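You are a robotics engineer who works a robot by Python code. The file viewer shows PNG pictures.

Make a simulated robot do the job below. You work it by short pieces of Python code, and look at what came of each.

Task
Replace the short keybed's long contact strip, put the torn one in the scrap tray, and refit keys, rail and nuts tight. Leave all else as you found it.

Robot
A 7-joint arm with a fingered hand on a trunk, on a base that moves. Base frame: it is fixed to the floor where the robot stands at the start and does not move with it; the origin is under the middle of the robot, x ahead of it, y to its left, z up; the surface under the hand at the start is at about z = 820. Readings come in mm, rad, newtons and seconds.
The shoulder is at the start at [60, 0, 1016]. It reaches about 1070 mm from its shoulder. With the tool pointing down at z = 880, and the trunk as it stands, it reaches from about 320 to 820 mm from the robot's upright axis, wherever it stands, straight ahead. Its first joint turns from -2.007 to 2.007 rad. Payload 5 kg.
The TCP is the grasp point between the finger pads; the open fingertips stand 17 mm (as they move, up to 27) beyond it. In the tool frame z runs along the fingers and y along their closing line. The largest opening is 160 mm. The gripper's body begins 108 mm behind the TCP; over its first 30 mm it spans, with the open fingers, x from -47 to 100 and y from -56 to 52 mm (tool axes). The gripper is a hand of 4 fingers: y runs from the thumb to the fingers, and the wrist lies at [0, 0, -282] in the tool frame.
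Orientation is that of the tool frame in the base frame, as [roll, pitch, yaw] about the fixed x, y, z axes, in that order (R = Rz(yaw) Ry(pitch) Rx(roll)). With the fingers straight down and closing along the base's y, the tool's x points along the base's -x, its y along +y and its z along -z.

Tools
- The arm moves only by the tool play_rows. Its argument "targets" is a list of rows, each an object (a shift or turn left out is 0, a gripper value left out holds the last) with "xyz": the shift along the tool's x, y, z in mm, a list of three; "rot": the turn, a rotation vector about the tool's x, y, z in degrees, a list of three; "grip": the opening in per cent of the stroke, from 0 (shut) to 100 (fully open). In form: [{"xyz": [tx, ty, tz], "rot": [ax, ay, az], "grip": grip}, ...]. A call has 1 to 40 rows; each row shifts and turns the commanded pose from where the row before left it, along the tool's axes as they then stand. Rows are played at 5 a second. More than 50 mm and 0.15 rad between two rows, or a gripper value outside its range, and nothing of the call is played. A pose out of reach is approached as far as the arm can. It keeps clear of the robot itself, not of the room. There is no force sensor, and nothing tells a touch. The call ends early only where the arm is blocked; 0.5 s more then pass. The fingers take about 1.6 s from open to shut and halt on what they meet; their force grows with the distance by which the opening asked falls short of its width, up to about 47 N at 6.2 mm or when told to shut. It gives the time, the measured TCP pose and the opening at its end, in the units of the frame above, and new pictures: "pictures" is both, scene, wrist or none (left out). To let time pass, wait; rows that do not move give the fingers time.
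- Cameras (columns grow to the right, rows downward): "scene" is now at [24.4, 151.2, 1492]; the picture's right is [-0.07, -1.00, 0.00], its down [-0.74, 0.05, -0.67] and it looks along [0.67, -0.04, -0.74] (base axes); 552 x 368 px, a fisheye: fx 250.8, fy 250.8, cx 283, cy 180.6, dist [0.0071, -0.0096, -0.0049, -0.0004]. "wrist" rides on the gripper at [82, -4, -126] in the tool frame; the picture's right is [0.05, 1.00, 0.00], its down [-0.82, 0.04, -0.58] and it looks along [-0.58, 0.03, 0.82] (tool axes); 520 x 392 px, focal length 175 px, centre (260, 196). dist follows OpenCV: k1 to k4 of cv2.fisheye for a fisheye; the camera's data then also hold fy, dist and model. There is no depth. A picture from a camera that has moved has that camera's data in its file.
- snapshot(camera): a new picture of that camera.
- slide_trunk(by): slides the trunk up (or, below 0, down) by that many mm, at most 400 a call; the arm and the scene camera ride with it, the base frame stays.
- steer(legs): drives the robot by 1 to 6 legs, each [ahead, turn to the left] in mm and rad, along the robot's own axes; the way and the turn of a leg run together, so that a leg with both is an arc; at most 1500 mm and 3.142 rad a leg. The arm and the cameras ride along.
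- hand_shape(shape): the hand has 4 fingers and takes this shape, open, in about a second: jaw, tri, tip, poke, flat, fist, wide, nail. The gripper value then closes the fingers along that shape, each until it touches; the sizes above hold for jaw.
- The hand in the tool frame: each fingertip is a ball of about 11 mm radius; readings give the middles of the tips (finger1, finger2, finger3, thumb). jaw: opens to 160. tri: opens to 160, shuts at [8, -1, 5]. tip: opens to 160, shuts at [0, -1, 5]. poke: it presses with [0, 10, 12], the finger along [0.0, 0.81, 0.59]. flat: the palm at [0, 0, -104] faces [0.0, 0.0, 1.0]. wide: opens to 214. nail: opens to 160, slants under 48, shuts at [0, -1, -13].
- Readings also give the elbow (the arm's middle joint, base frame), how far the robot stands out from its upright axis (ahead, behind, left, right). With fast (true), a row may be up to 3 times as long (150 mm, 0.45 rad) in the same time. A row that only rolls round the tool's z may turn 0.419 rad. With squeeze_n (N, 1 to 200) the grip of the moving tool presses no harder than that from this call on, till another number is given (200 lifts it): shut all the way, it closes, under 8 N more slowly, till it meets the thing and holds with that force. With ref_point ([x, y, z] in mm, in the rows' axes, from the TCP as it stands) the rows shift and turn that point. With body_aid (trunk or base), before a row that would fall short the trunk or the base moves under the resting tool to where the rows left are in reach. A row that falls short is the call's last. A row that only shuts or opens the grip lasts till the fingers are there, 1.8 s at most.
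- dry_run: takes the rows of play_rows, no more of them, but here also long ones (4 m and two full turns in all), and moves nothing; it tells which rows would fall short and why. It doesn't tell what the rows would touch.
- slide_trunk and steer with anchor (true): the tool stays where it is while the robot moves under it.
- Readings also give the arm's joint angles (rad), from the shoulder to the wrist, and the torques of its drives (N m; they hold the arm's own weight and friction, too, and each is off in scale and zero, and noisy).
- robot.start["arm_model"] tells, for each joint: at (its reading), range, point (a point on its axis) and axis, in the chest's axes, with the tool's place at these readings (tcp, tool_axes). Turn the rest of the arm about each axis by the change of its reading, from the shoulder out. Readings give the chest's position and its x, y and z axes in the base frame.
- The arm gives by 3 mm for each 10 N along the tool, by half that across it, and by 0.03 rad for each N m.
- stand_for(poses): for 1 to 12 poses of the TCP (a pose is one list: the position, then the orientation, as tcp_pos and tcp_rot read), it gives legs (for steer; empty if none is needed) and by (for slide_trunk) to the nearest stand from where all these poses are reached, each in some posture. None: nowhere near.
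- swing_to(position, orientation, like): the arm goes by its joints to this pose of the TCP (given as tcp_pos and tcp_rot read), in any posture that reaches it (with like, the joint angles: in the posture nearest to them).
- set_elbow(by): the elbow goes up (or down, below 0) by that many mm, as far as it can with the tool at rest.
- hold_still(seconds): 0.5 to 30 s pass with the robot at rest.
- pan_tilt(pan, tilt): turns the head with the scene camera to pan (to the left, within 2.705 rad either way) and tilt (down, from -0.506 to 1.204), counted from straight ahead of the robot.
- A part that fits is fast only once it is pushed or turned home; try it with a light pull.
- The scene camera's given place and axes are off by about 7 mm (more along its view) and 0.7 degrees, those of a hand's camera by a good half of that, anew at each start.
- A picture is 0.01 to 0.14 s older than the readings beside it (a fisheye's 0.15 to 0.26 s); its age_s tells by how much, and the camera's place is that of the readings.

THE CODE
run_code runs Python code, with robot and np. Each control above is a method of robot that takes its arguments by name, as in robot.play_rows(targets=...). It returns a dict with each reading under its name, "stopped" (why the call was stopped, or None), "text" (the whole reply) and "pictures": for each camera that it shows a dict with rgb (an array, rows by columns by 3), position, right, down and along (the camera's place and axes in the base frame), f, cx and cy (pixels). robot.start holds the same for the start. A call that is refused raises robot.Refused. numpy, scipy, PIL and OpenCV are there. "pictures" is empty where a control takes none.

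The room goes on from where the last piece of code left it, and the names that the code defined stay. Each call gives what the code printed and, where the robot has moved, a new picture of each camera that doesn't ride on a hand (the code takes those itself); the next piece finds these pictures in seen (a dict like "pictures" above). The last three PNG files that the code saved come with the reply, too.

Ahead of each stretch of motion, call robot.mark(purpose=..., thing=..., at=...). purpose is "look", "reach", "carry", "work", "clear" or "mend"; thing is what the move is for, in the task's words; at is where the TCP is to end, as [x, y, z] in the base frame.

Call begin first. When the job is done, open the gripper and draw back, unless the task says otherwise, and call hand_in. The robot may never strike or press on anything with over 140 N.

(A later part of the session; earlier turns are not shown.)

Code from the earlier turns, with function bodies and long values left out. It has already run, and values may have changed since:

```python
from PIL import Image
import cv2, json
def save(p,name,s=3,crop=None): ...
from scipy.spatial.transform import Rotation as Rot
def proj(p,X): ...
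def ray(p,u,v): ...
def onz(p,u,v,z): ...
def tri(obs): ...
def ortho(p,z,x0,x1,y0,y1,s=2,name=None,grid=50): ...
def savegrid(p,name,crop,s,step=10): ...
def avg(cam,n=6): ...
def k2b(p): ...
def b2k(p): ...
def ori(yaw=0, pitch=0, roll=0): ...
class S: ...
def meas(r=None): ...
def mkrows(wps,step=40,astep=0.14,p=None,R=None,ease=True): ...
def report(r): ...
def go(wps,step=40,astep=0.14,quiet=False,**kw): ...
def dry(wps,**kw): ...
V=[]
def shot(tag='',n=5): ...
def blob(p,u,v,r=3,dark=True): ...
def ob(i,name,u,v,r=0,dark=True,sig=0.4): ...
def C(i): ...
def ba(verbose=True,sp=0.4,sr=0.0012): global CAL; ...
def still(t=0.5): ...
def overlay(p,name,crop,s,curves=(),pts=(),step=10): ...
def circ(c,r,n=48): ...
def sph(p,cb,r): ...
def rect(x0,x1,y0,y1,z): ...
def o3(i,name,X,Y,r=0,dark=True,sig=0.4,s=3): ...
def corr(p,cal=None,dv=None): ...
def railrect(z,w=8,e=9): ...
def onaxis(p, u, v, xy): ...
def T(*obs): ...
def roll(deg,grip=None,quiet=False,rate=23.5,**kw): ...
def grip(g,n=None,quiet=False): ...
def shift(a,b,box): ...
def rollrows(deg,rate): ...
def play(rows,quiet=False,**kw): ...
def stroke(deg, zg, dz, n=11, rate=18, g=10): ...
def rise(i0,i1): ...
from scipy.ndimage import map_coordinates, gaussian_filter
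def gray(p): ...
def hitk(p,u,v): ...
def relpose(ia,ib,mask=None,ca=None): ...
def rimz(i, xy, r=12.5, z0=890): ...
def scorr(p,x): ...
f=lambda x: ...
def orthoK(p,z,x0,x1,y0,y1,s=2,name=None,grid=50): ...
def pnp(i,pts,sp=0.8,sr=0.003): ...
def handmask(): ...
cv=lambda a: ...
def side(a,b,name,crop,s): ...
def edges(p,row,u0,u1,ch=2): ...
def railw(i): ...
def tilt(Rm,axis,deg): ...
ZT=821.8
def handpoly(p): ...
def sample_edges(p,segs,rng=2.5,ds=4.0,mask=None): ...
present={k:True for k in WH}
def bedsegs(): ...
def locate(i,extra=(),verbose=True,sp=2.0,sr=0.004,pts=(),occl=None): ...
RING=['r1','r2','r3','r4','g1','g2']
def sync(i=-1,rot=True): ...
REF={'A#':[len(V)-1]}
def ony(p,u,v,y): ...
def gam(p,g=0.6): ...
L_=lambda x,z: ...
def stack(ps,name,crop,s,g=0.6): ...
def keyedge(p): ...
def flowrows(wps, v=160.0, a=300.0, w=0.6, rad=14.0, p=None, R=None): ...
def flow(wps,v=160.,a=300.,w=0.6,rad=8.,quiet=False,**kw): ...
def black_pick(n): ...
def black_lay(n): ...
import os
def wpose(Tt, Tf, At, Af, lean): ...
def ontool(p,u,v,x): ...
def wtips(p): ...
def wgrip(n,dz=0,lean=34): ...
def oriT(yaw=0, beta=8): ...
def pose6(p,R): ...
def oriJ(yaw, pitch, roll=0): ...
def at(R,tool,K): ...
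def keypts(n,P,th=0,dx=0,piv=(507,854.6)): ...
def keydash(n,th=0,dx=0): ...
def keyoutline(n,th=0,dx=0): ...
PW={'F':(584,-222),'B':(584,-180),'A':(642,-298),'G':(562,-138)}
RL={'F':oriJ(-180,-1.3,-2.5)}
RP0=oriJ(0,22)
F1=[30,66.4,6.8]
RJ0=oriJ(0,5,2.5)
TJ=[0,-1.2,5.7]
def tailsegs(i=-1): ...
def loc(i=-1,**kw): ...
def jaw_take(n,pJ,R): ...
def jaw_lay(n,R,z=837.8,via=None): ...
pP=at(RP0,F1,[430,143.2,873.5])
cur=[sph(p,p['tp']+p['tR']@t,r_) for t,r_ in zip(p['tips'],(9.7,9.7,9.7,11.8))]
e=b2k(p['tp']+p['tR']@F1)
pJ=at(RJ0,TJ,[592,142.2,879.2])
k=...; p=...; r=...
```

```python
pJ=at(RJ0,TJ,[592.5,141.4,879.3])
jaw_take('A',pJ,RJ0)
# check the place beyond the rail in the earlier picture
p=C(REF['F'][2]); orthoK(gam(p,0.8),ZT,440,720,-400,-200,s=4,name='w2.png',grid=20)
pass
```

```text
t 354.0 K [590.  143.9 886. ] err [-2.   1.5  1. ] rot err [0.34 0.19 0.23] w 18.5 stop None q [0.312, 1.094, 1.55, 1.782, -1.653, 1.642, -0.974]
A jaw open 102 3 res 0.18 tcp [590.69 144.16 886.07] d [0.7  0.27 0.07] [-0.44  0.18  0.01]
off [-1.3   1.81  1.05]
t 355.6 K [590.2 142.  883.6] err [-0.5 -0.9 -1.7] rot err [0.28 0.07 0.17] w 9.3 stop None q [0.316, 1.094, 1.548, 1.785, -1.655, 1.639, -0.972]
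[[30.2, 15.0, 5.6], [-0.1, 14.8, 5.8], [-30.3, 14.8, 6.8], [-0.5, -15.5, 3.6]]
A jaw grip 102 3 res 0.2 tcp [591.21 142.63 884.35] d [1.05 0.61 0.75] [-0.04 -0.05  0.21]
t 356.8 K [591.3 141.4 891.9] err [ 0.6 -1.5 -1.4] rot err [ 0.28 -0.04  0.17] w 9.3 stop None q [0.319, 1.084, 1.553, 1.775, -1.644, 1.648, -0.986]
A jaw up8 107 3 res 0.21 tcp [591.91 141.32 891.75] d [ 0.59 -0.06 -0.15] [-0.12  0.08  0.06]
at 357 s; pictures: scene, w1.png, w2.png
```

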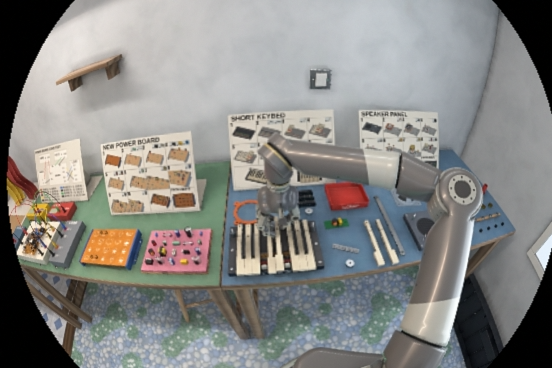

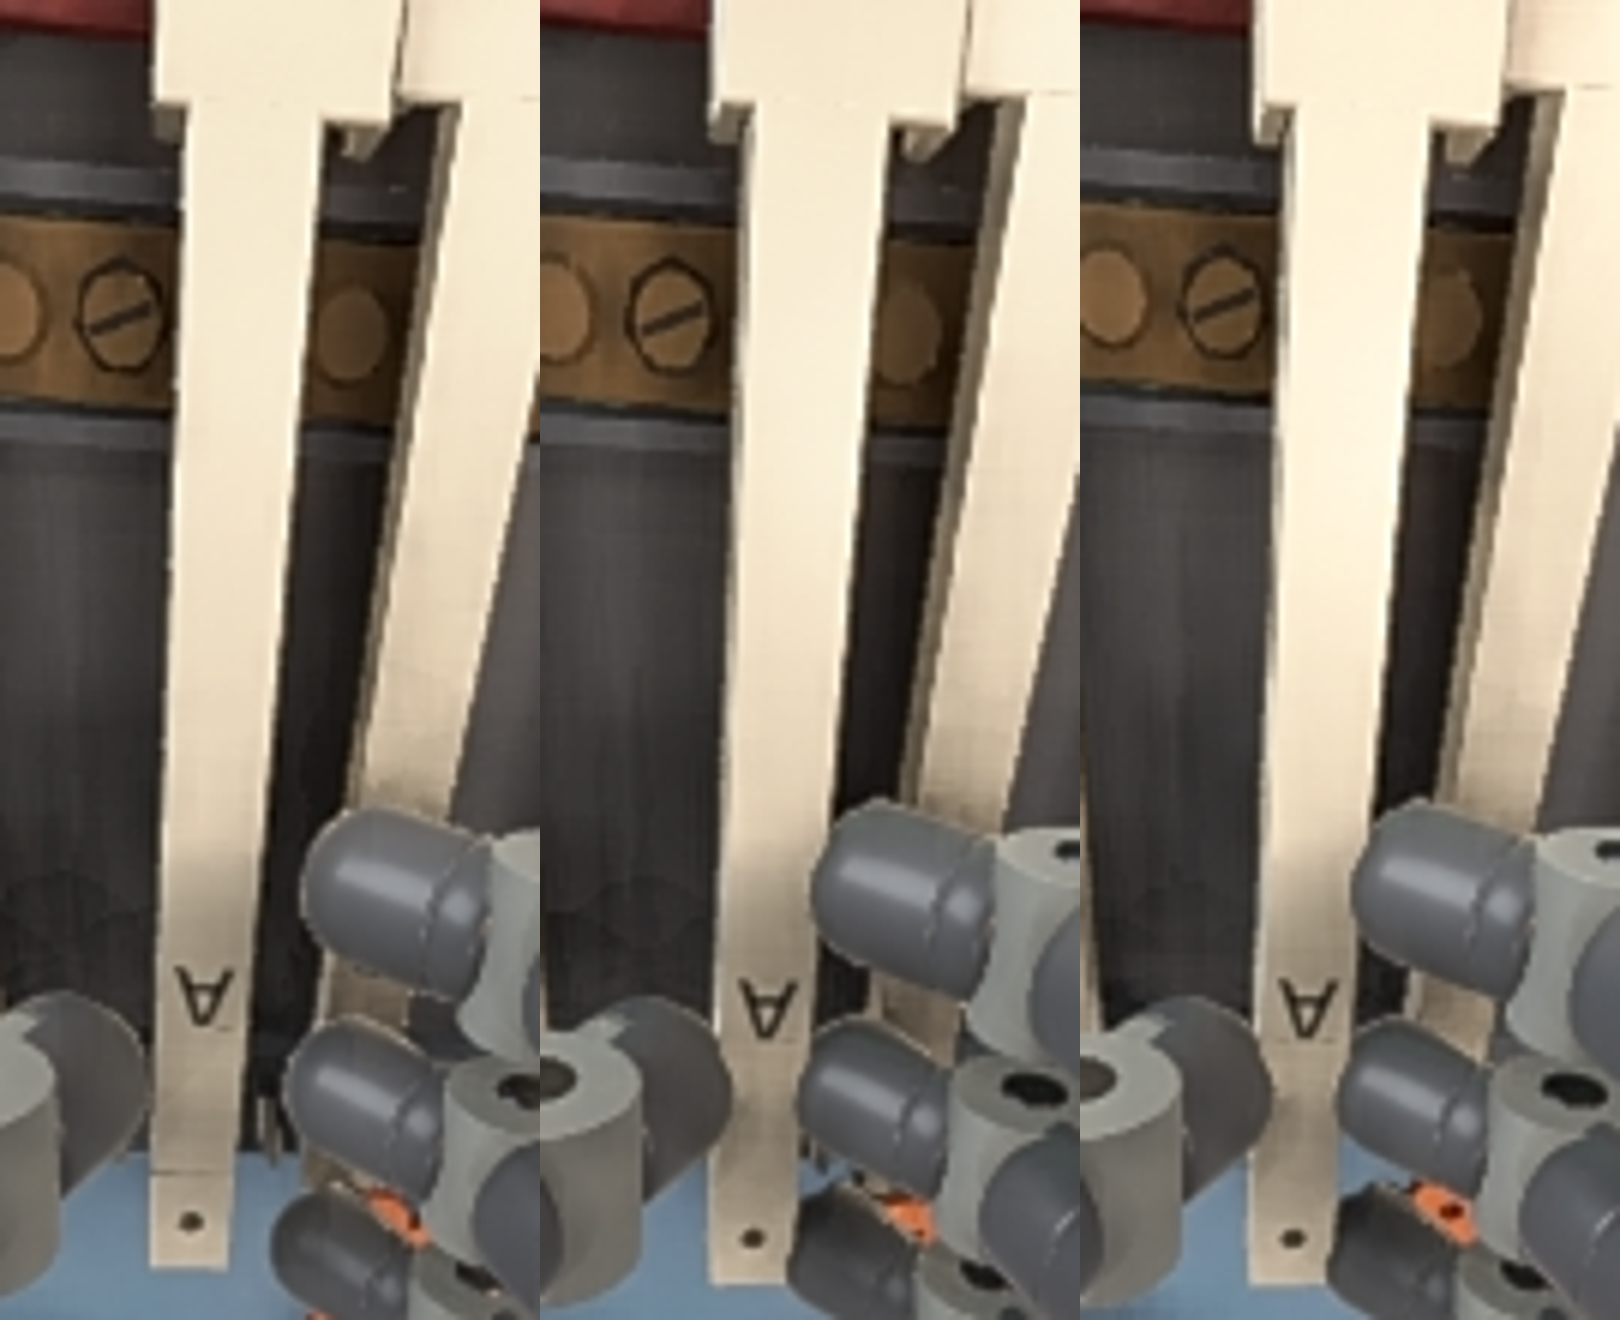

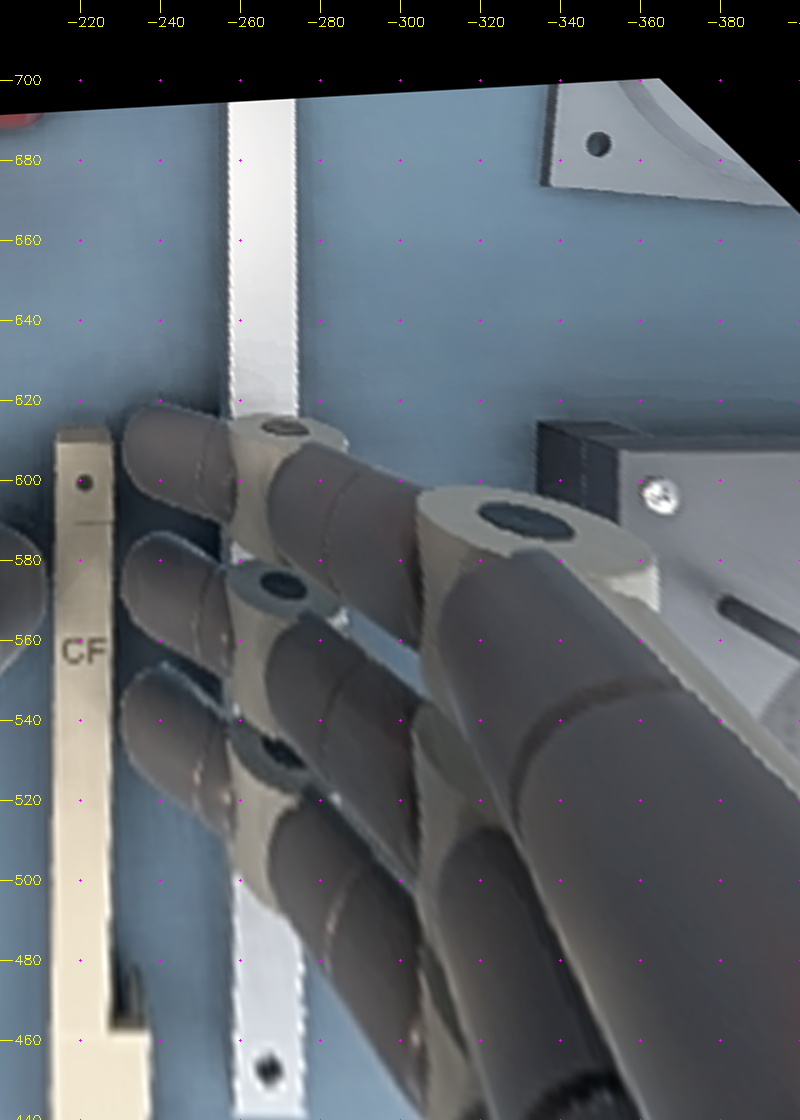

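```python
PW['A']=(642,-304)
jaw_lay('A',oriJ(0,-1.3,2.5),z=837.5)
RG=oriJ(0,0,3.5)
pG=at(RG,TJ,[562,167.0,866.3])
robot.mark(purpose='reach',thing='white key G',at=list(k2b(pG)))
r=flow([dict(p=[*PW['A'],905],v=120),dict(p=pG+[0,0,48],R=RG),dict(p=pG+[0,0,17],v=70)],v=250,a=400,w=0.72)
shot('G jaw pre',5); p=loc()
print([b2k(p['tp']+p['tR']@t).round(1) for t in p['tips']])
overlay(gam(p,0.9),'w1.png',(140,0,380,240),6,[keyoutline('G'),keyoutline('E1'),keyoutline('C2')],step=20)
```

```text
t 363.8 K [ 642.5 -304.7  838.6] err [ 0.5 -0.7  1.1] rot err [-0.17 -0.56  0.21] w 10.0 stop None q [0.754, 1.189, 1.321, 1.297, -1.632, 1.759, -2.005]
t 365.1 K [ 643.1 -302.7  838.7] err [1.1 1.3 1.2] rot err [-0.   -0.38  0.2 ] w 19.6 stop None q [0.754, 1.19, 1.321, 1.297, -1.632, 1.758, -2.004]
   tips [0.1, 19.1, 6.1] [0.0, -16.4, 2.4] tq [-0.27, -25.99, 5.44, -2.01, -0.55, -0.39, 0.21]
t 369.5 K [560.1 167.7 885.9] err [-1.9 -0.1 -3.2] rot err [0.09 0.23 0.09] w 18.2 stop None q [0.272, 1.087, 1.55, 1.775, -1.58, 1.682, -0.967]
G jaw pre 114 5 res 0.18 tcp [561.11 167.17 887.11] d [ 0.96 -0.56  1.21] [-0.25 -0.43  0.02]
[array([531. , 186.2, 882. ]), array([561.8, 187.4, 881. ]), array([591. , 187.3, 882.7]), array([560.7, 143.8, 880.1])]
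at 369 s; pictures: scene, w2.png, w1.png
```

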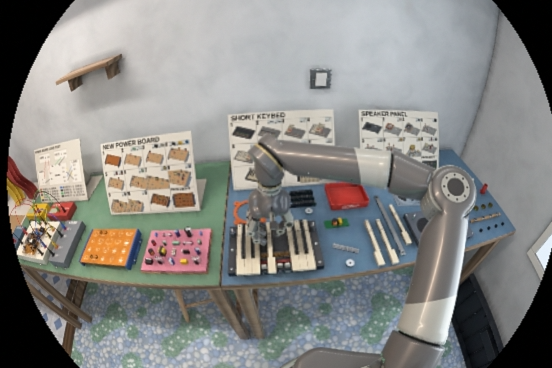

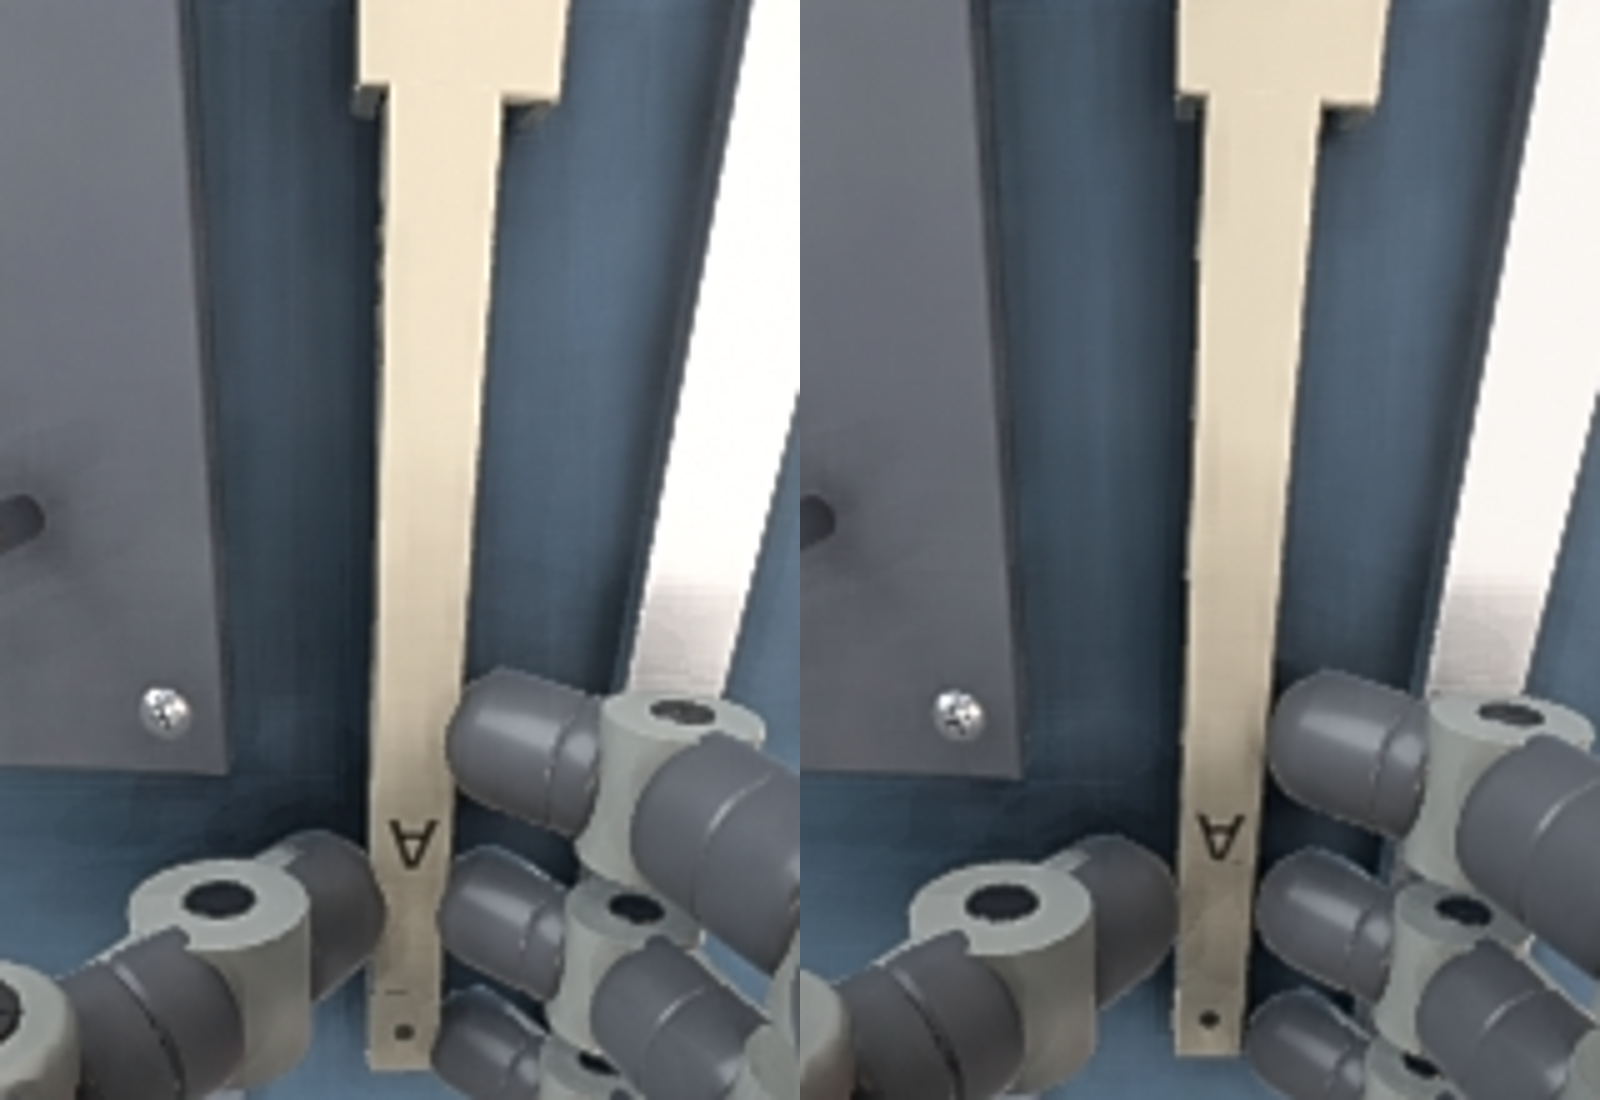

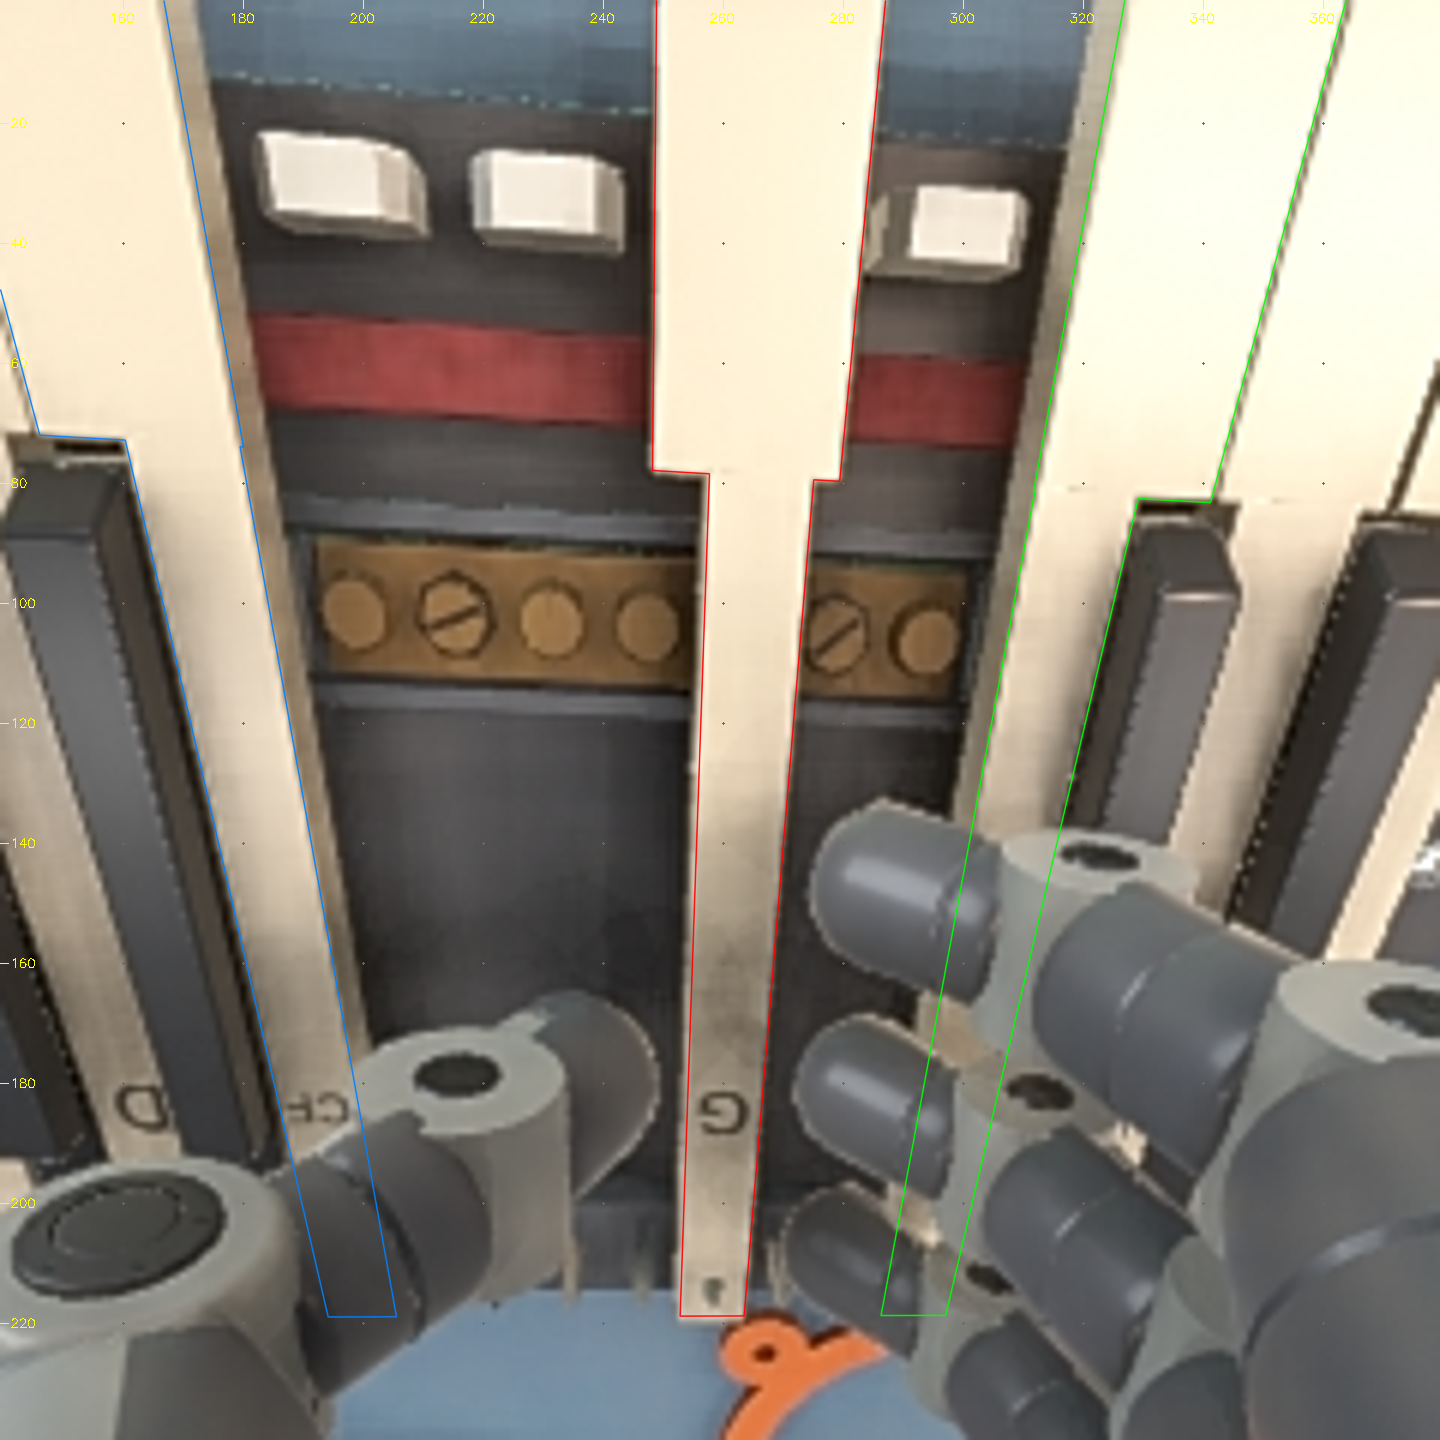

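```python
iGpre=len(V)-1
pG=at(RG,TJ,[562,167.2,866.3])
present['G']=False
jaw_take('G',pG,RG)
```

```text
t 370.7 K [561.7 168.5 871.2] err [-0.3  0.5 -0.9] rot err [0.09 0.11 0.09] w 18.2 stop None q [0.267, 1.122, 1.543, 1.785, -1.613, 1.674, -0.946]
G jaw open 84 5 res 0.16 tcp [562.02 168.73 872.32] d [0.3  0.18 1.12] [-0.27 -0.29  0.02]
off [0.02 0.68 0.25]
t 372.1 K [561.7 168.3 871.3] err [-0.3  0.3 -0.8] rot err [0.09 0.11 0.09] w 8.9 stop None q [0.267, 1.122, 1.543, 1.785, -1.613, 1.674, -0.946]
[[29.7, 15.3, 5.8], [0.1, 13.7, 6.4], [-30.1, 13.4, 5.9], [0.0, -16.0, 4.6]]
G jaw grip 86 5 res 0.22 tcp [562.18 168.54 871.83] d [0.43 0.22 0.53] [-0.37  0.05 -0.03]
t 373.3 K [560.9 168.4 880.8] err [-1.1  0.4  0.7] rot err [0.09 0.11 0.09] w 8.2 stop None q [0.271, 1.11, 1.55, 1.78, -1.602, 1.682, -0.955]
G jaw up8 88 5 res 0.14 tcp [561.59 168.44 880.46] d [ 0.67  0.04 -0.34] [-0.2  -0.49  0.1 ]
at 373 s; pictures: scene, w1.png
```

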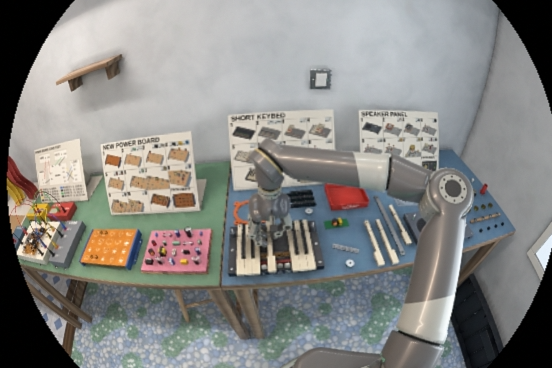

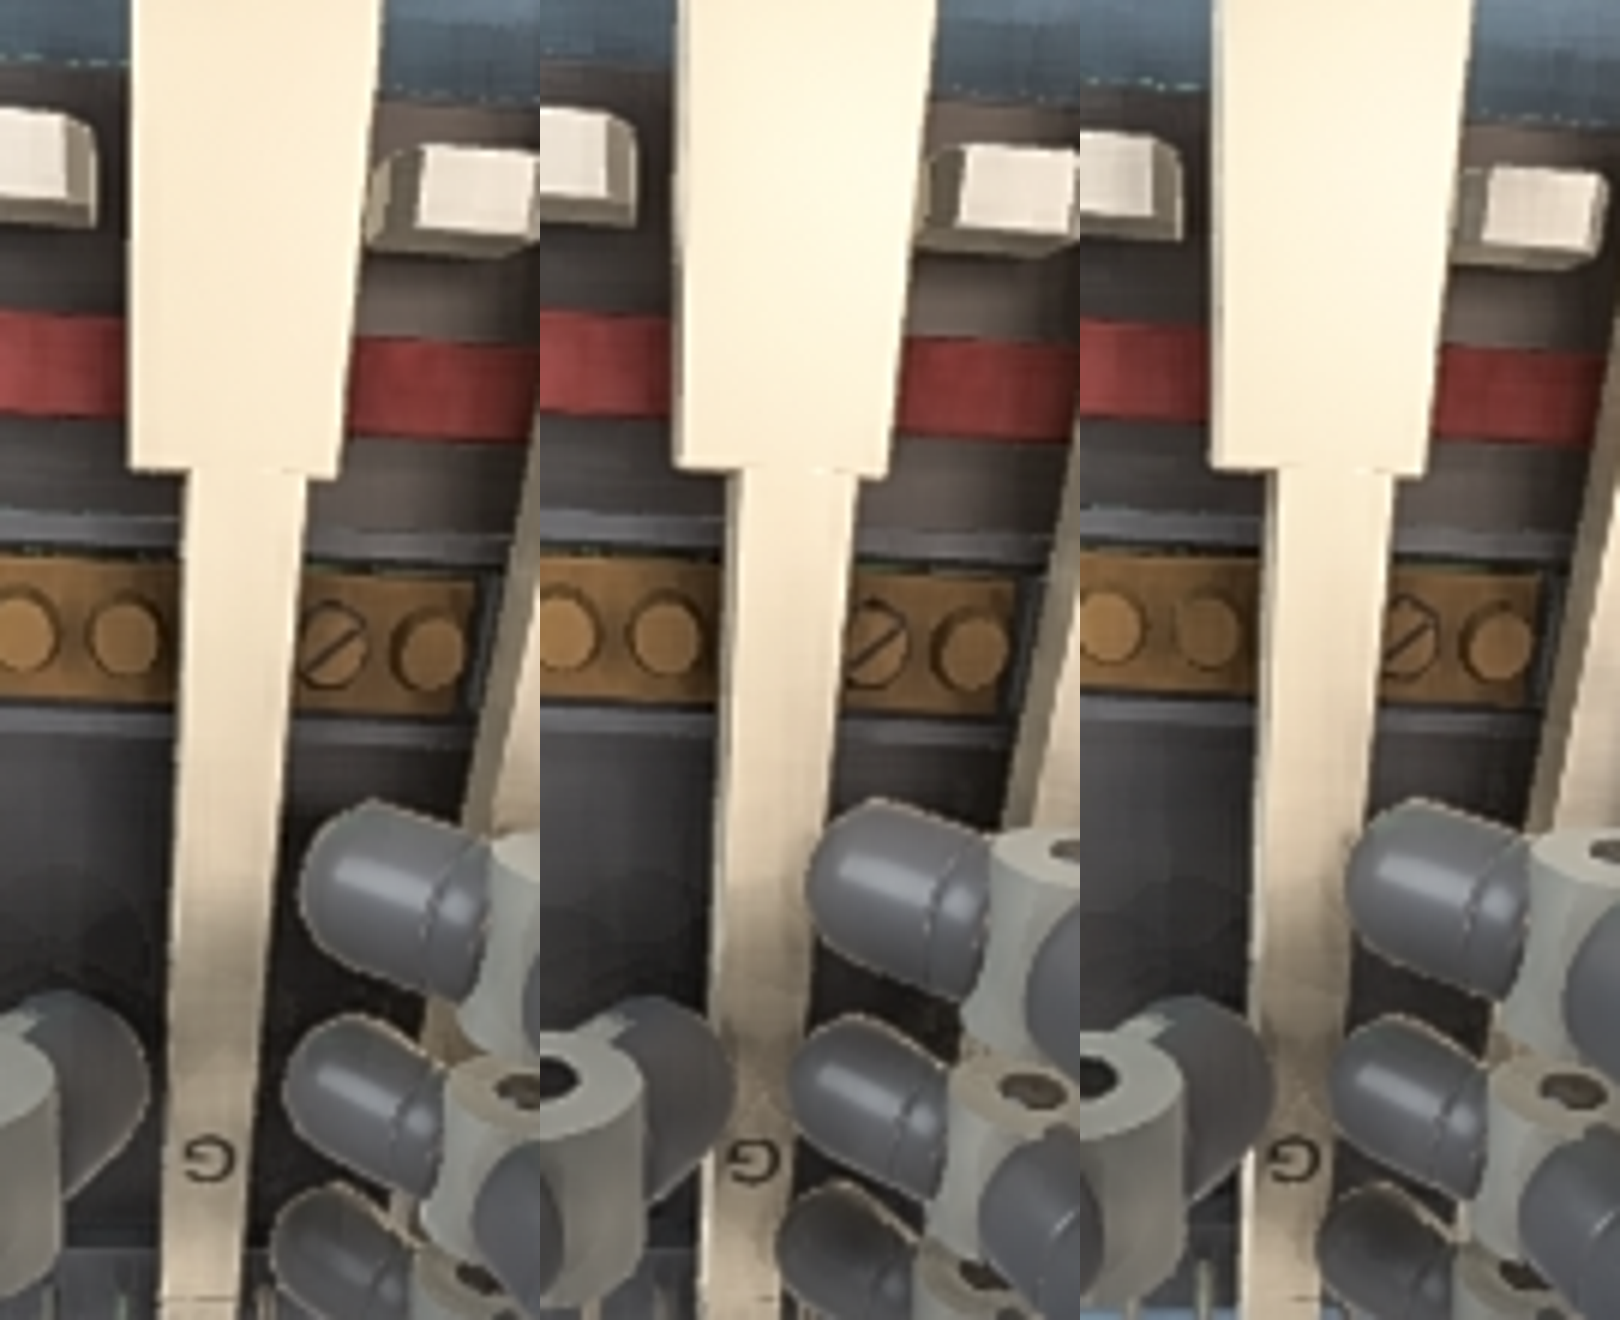

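```python
PW['G']=(557,-135)
jaw_lay('G',RG,z=837.8)
sc=avg('scene',6); savegrid(sc,'s1.png',(215,165,455,295),6)
```

```text
t 379.3 K [ 556.5 -135.4  839.6] err [-0.5 -0.4  1.8] rot err [0.03 0.23 0.03] w 8.5 stop None q [0.873, 1.154, 1.511, 1.862, -1.621, 1.639, -1.48]
t 380.6 K [ 557.1 -133.7  837.7] err [ 0.1  1.3 -0.1] rot err [0.26 0.   0.09] w 19.7 stop None q [0.874, 1.159, 1.511, 1.866, -1.62, 1.634, -1.477]
   tips [0.0, 20.0, 5.5] [-0.1, -19.2, 2.6] tq [-0.43, -20.33, 6.03, -1.51, -0.71, -0.24, 0.14]
at 381 s; pictures: scene, w2.png, s1.png
```

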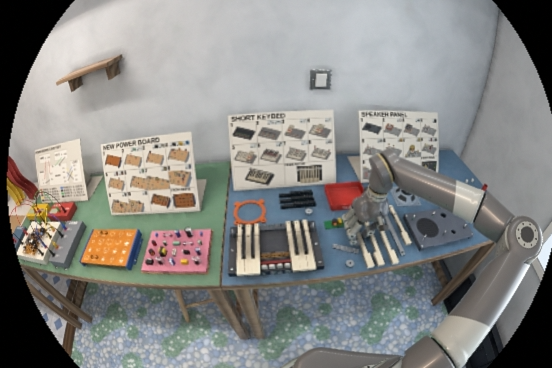

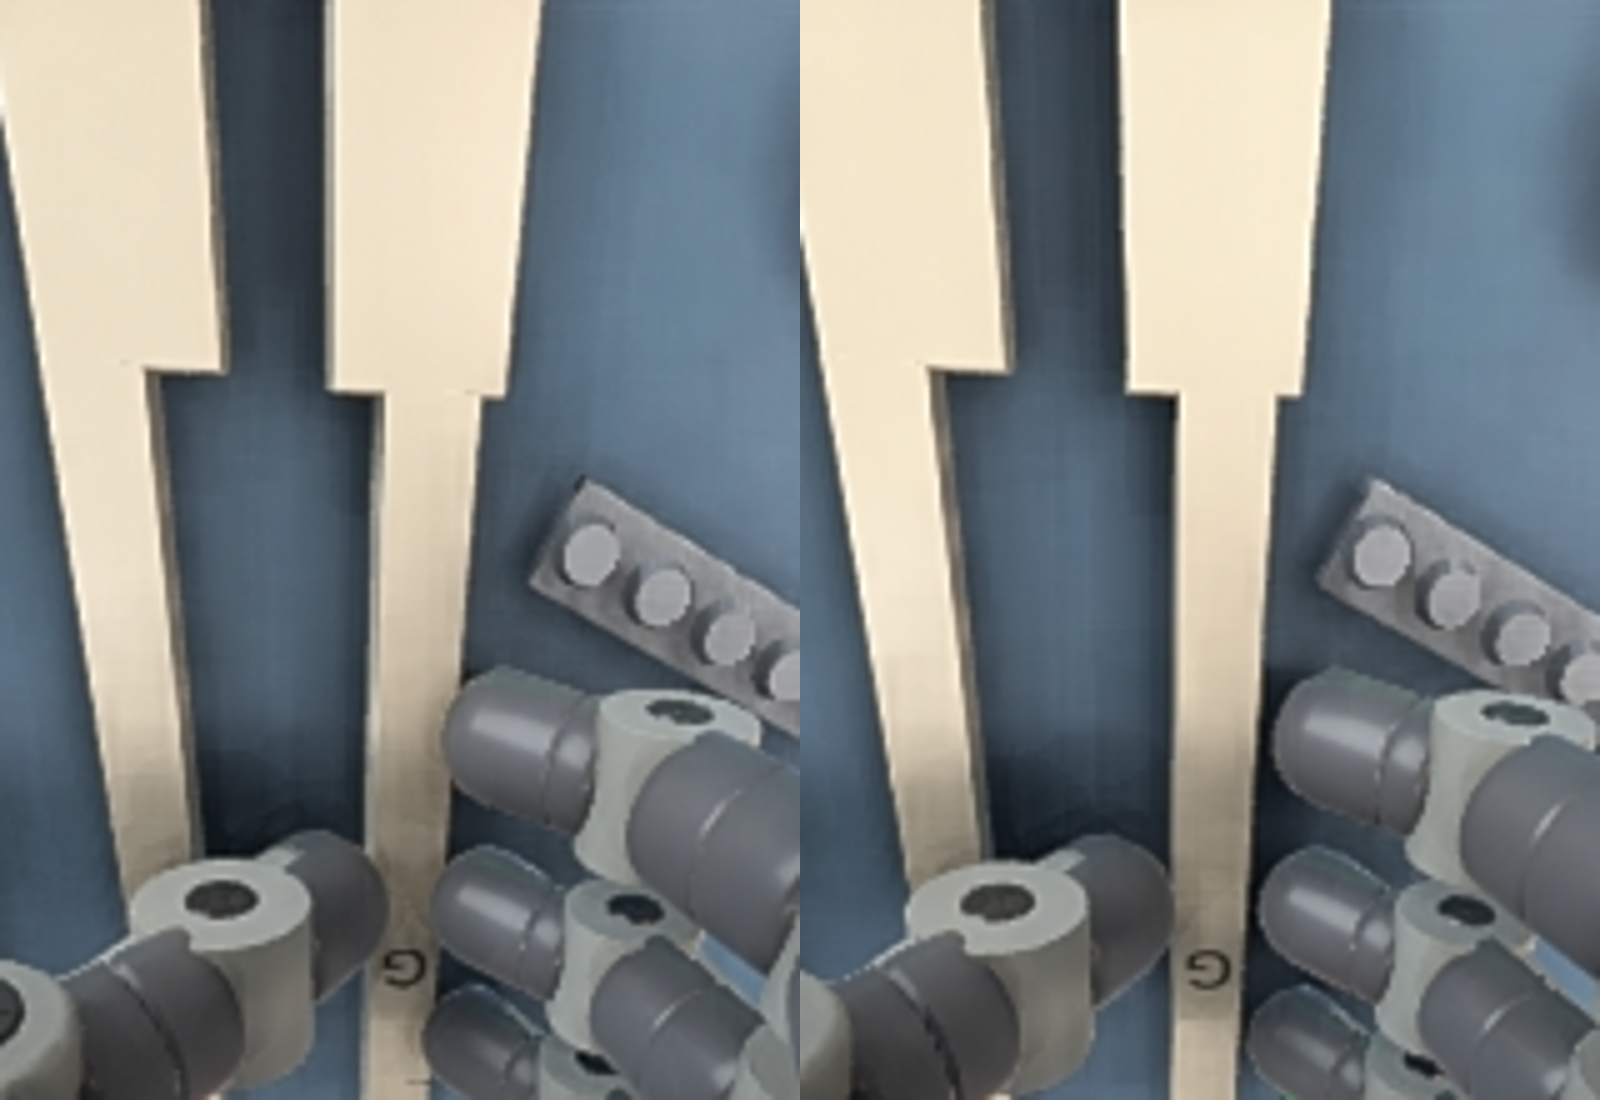

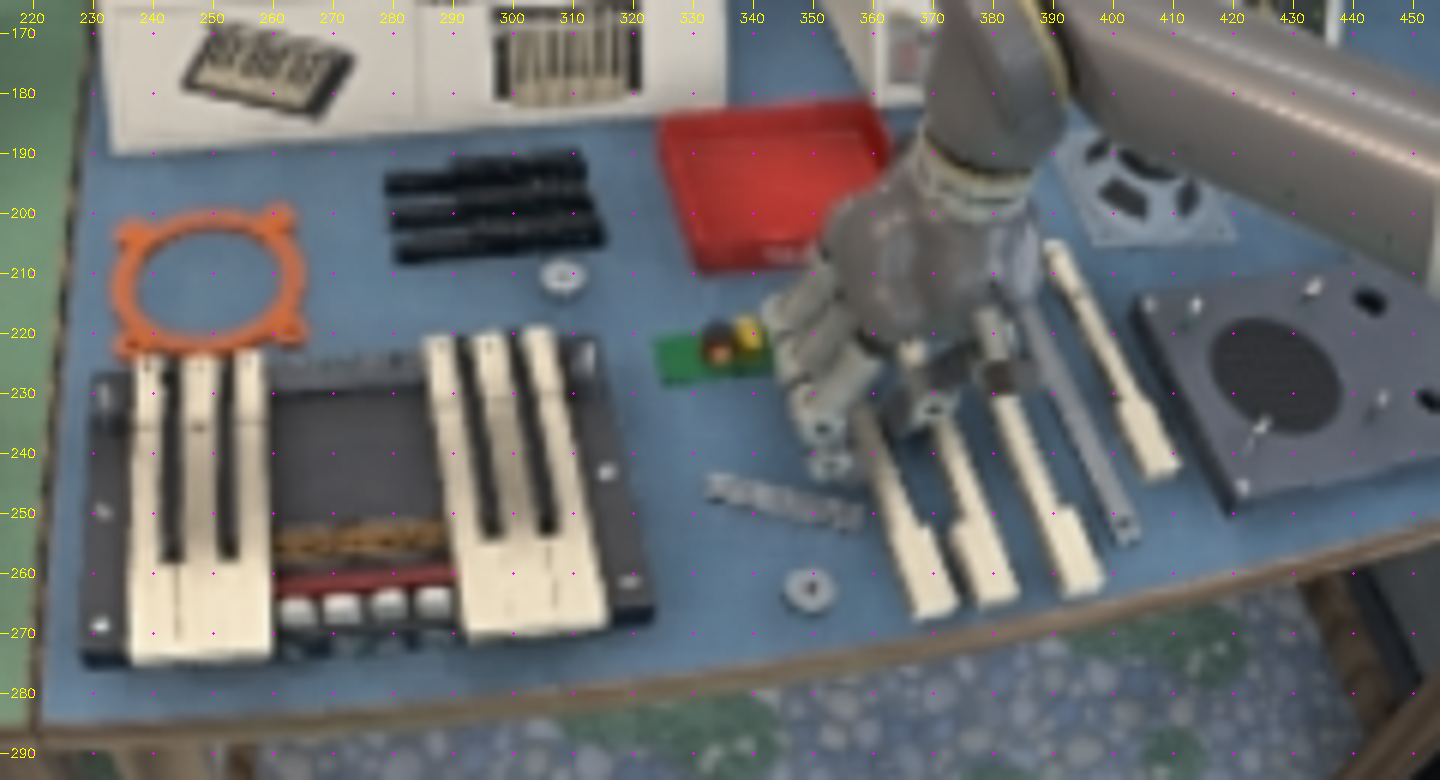

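```python
tags={v['tag']:i for i,v in enumerate(V)}
def prof(i,y,x0=440,x1=540,z=850,ch=None):
    p=C(i); xs=np.arange(x0,x1,0.05); uv=proj(p,k2b(np.c_[xs,np.full_like(xs,y),np.full_like(xs,z)]))
    return xs,np.stack([map_coordinates(p['rgb'][...,c].astype(float),[uv[:,1],uv[:,0]],order=3) for c in range(3)],1)
rows=[]
for tg,y0,y1 in (('G jaw pre',110,150),('G jaw open',110,150),('A jaw pre',110,135),('A press pre',110,132),('A press1',110,132),('F jaw open',175,190),('F jaw pre',175,190)):
    i=tags[tg]; p=C(i); print(tg,b2k(p['position']).round(1))
    xs=np.arange(445,535,1/14); ys=np.linspace(y0,y1,150)
    X=np.stack(np.meshgrid(xs,ys),-1); uv=proj(p,k2b(np.concatenate([X,np.full(X.shape[:2]+(1,),850.)],-1).reshape(-1,3))).reshape(*X.shape)
    im=cv2.remap(gam(p,0.55)['rgb'],uv[...,0].astype('f'),uv[...,1].astype('f'),cv2.INTER_CUBIC)
    for x in range(450,535,5):
        c=int((x-445)*14); cv2.line(im,(c,0),(c,8),(255,255,0),1); cv2.putText(im,str(x),(c-14,22),0,0.42,(255,255,0),1)
    rows.append(im)
Image.fromarray(np.vstack(rows)).save('w1.png')
```

```text
G jaw pre [ 482.9  155.2 1014.4]
G jaw open [483.9 156.8 999.6]
A jaw pre [ 504.8  132.4 1022. ]
A press pre [335.   73.7 990.8]
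A press1 [337.6  72.9 977.8]
F jaw open [ 658.8  204.7 1019. ]
F jaw pre [ 655.   205.  1034.8]
at 381 s; pictures: w1.png
```

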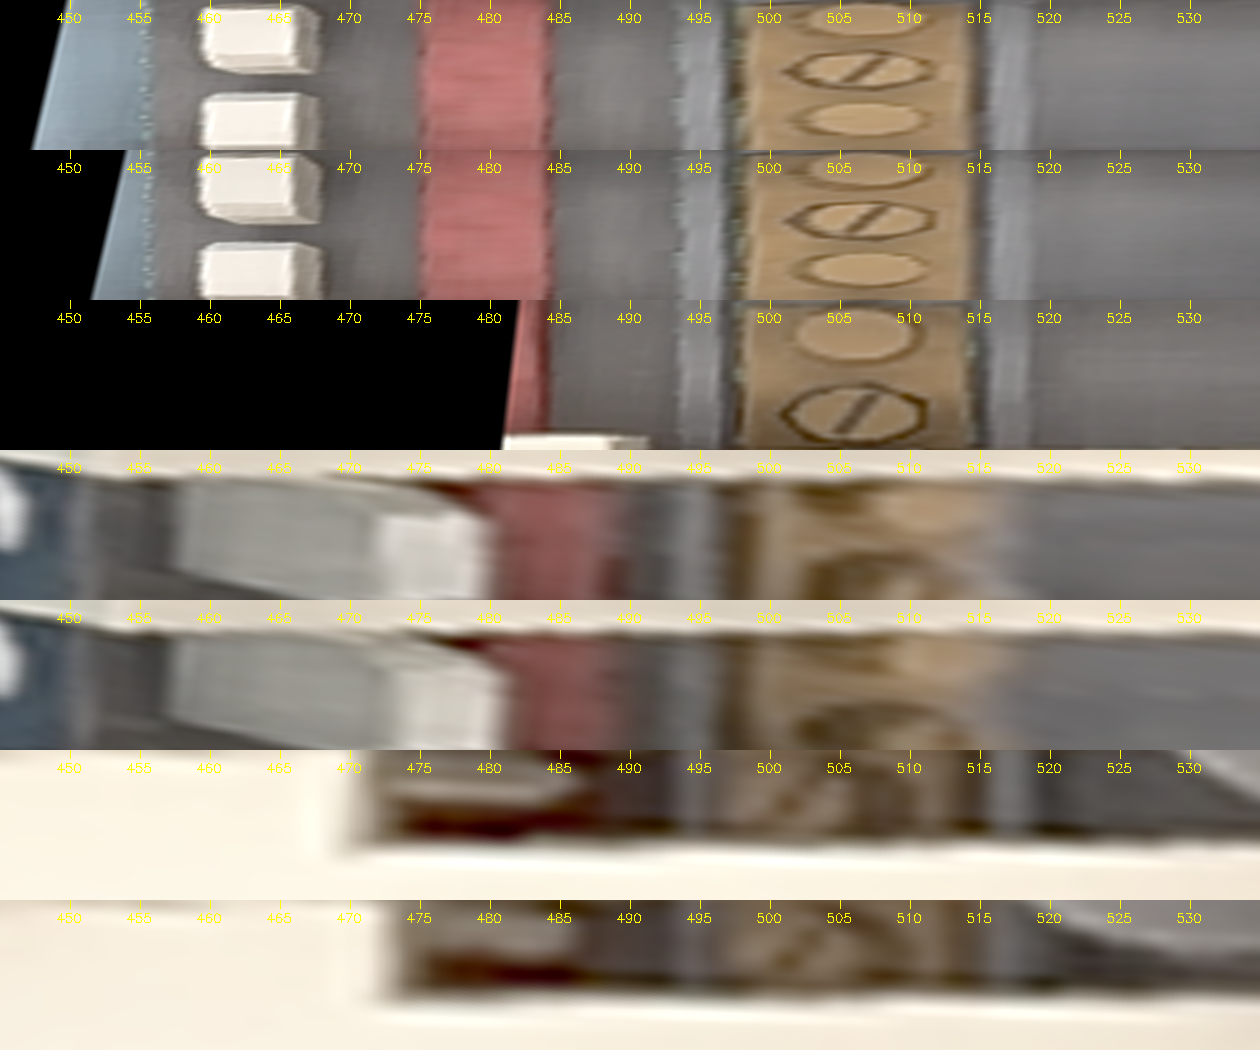

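```python
stack([V[35],V[36]],'w1.png',(170,140,370,230),7,0.8)
# tray
for tg in ('F# rel','F over table','nR rel'):
    p=C(tags[tg]); print(tg,b2k(p['position']).round(0))
ims=[]
for z in (ZT,ZT+30):
    orthoK(gam(C(0),0.9),z,660,850,-260,-30,s=3,name='o.png',grid=20); ims.append(np.array(Image.open('o.png')))
sc=avg('scene',6); orthoK(sc,ZT+28,660,850,-260,-30,s=3,name='o.png',grid=20); ims.append(np.array(Image.open('o.png')))
Image.fromarray(np.hstack(ims)).save('w2.png'); os.remove('o.png')
def oriN(yaw,roll=8): 
    R=ori(yaw); return R@Rot.from_euler('x',-roll,degrees=True).as_matrix()
print(b2k(oriN(90)[:,1]),b2k(oriN(90)[:,2]))
k=b2k(S.p)
for yw in (90,80,70):
    dry([dict(p=k+[0,0,70]),dict(p=[506,155,900],R=oriN(90)),dict(p=[506,155,850]),dict(p=[506,155,920]),dict(p=[745,-165,900],R=oriN(yw)),dict(p=[745,-165,829]),dict(p=[745,-165,900]),dict(p=[517,-75,870],R=oriN(67)),dict(p=[517,-75,826])],step=200,astep=0.5)
```

```text
F# rel [647.  66. 974.]
F over table [ 665. -211.  971.]
nR rel [625.  66. 969.]
[-0.99  0.    0.14] [-0.14  0.   -0.99]
14 would fall short: row 8, 9, 10, 11, 12 (row 8: joint 7 at its end (1 is at the shoulder); short by 40.0 mm and 0.017 rad; another posture of the arm reaches the last pose; with body_aid the robot looks for a place from which the rows are in reach)
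fingertips at the last pose, as now bent (base frame): [[489.0, 78.0, 821.0], [490.0, 108.0, 821.0], [491.0, 138.0, 821.0], [528.0, 106.0, 819.0]]
14 would fall short: row 8, 9, 10, 11, 12 (row 8: joint 7 at its end (1 is at the shoulder); short by 11.0 mm and 0.0 rad; another posture of the arm reaches the last pose; with body_aid the robot looks for a place from which the rows are in reach)
fingertips at the last pose, as now bent (base frame): [[490.0, 78.0, 821.0], [490.0, 108.0, 821.0], [491.0, 138.0, 821.0], [528.0, 106.0, 819.0]]
14 would fall short: row 9, 10, 11, 12 (row 9: joint 7 at its end (1 is at the shoulder); short by 166.0 mm and 0.14 rad; another posture of the arm reaches the last pose; with body_aid the robot looks for a place from which the rows are in reach)
fingertips at the last pose, as now bent (base frame): [[489.0, 78.0, 821.0], [490.0, 108.0, 821.0], [491.0, 138.0, 821.0], [528.0, 106.0, 819.0]]
at 381 s; pictures: scene, w1.png
```

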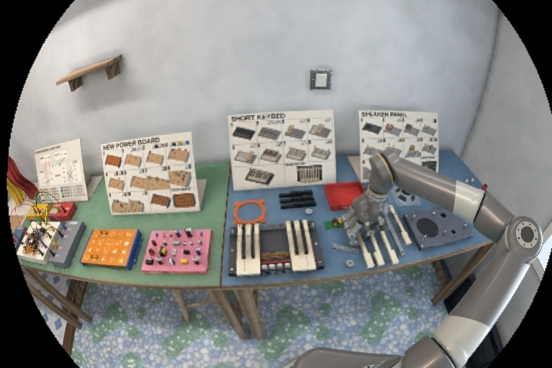

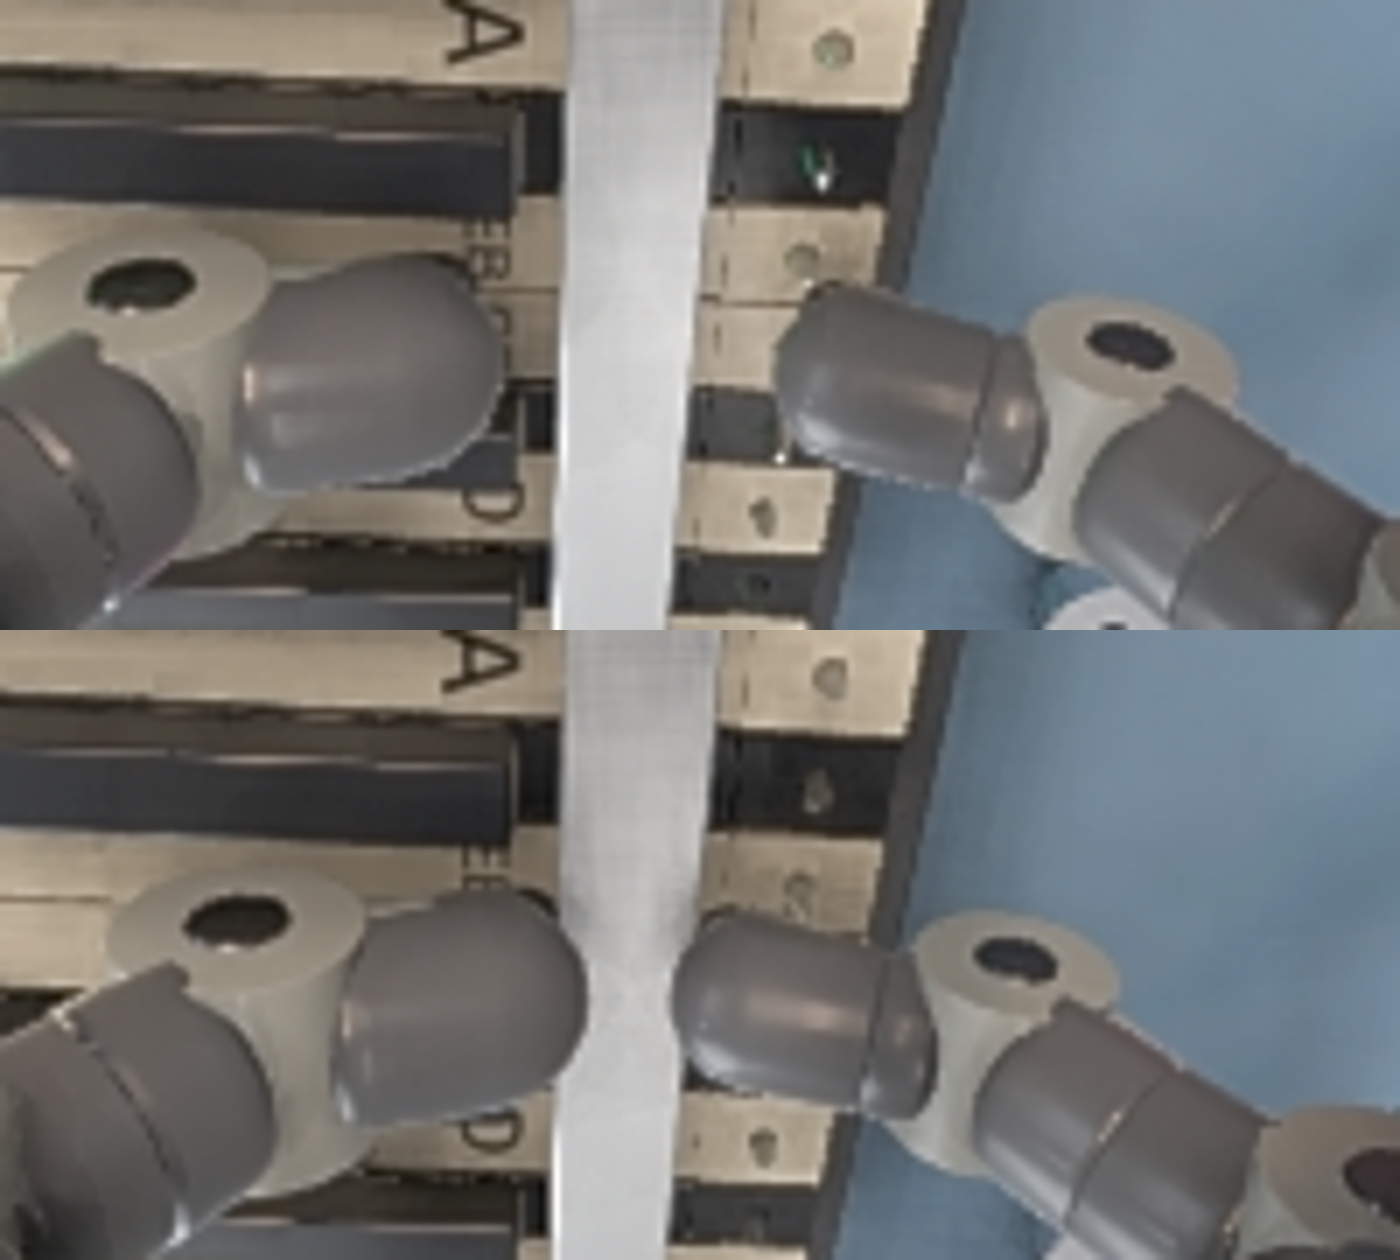

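```python
p=C(36); print([ontool(p,314.6,186.7,x).round(1) for x in (9,10,11)],[ontool(p,203.4,181,x).round(1) for x in (12,12.5,13)],p['tips'][[1,3]])
p=C(35); print([ontool(p,170+1130/7-.4,140+345/7-.4,x).round(1) for x in (9,10,11)],[ontool(p,170+142/7-.4,140+285/7-.4,x).round(1) for x in (12,12.5,13)],p['tips'][[1,3]])
for yw,pt in ((65,(745,-165)),(55,(745,-165)),(45,(745,-165))):
    dry([dict(p=k+[0,0,70]),dict(p=[506,155,900],R=oriN(90)),dict(p=[506,155,850]),dict(p=[506,155,920]),dict(p=[*pt,900],R=oriN(yw)),dict(p=[*pt,829]),dict(p=[*pt,900]),dict(p=[517,-75,870],R=oriN(67)),dict(p=[517,-75,826])],step=200,astep=0.5)
im=Image.open('w2.png'); im.save('w3.png')
```

```text
[array([  9. ,  39.8, -17. ]), array([ 10. ,  39.1, -18.6]), array([ 11. ,  38.5, -20.3])] [array([ 12. , -41.8, -20.4]), array([ 12.5, -41.5, -21.2]), array([ 13. , -41.2, -22. ])] [[  0.   12.9 -12.3]
 [  0.3 -18.1 -14.2]]
[array([  9. ,  51.5, -19.1]), array([ 10. ,  50.7, -20.7]), array([ 11. ,  49.9, -22.3])] [array([ 12. , -51.3, -20.2]), array([ 12.5, -51. , -21. ]), array([ 13. , -50.6, -21.8])] [[ -1.1  24.  -12.4]
 [  0.3 -28.1 -13.9]]
14 would fall short: row 9, 10, 11, 12 (row 9: joint 7 at its end (1 is at the shoulder); short by 113.0 mm and 0.122 rad; another posture of the arm reaches the last pose; with body_aid the robot looks for a place from which the rows are in reach)
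fingertips at the last pose, as now bent (base frame): [[489.0, 78.0, 821.0], [490.0, 108.0, 821.0], [491.0, 138.0, 821.0], [528.0, 106.0, 819.0]]
14 would fall short: row 9, 10, 11 (row 9: joint 7 at its end (1 is at the shoulder); short by 59.0 mm and 0.087 rad; another posture of the arm reaches the last pose; with body_aid the robot looks for a place from which the rows are in reach)
fingertips at the last pose, as now bent (base frame): [[490.0, 78.0, 821.0], [490.0, 108.0, 821.0], [491.0, 138.0, 821.0], [528.0, 106.0, 819.0]]
14 every row is in reach
fingertips at the last pose, as now bent (base frame): [[490.0, 78.0, 821.0], [490.0, 108.0, 821.0], [492.0, 138.0, 821.0], [528.0, 106.0, 819.0]]
at 381 s; pictures: scene
```

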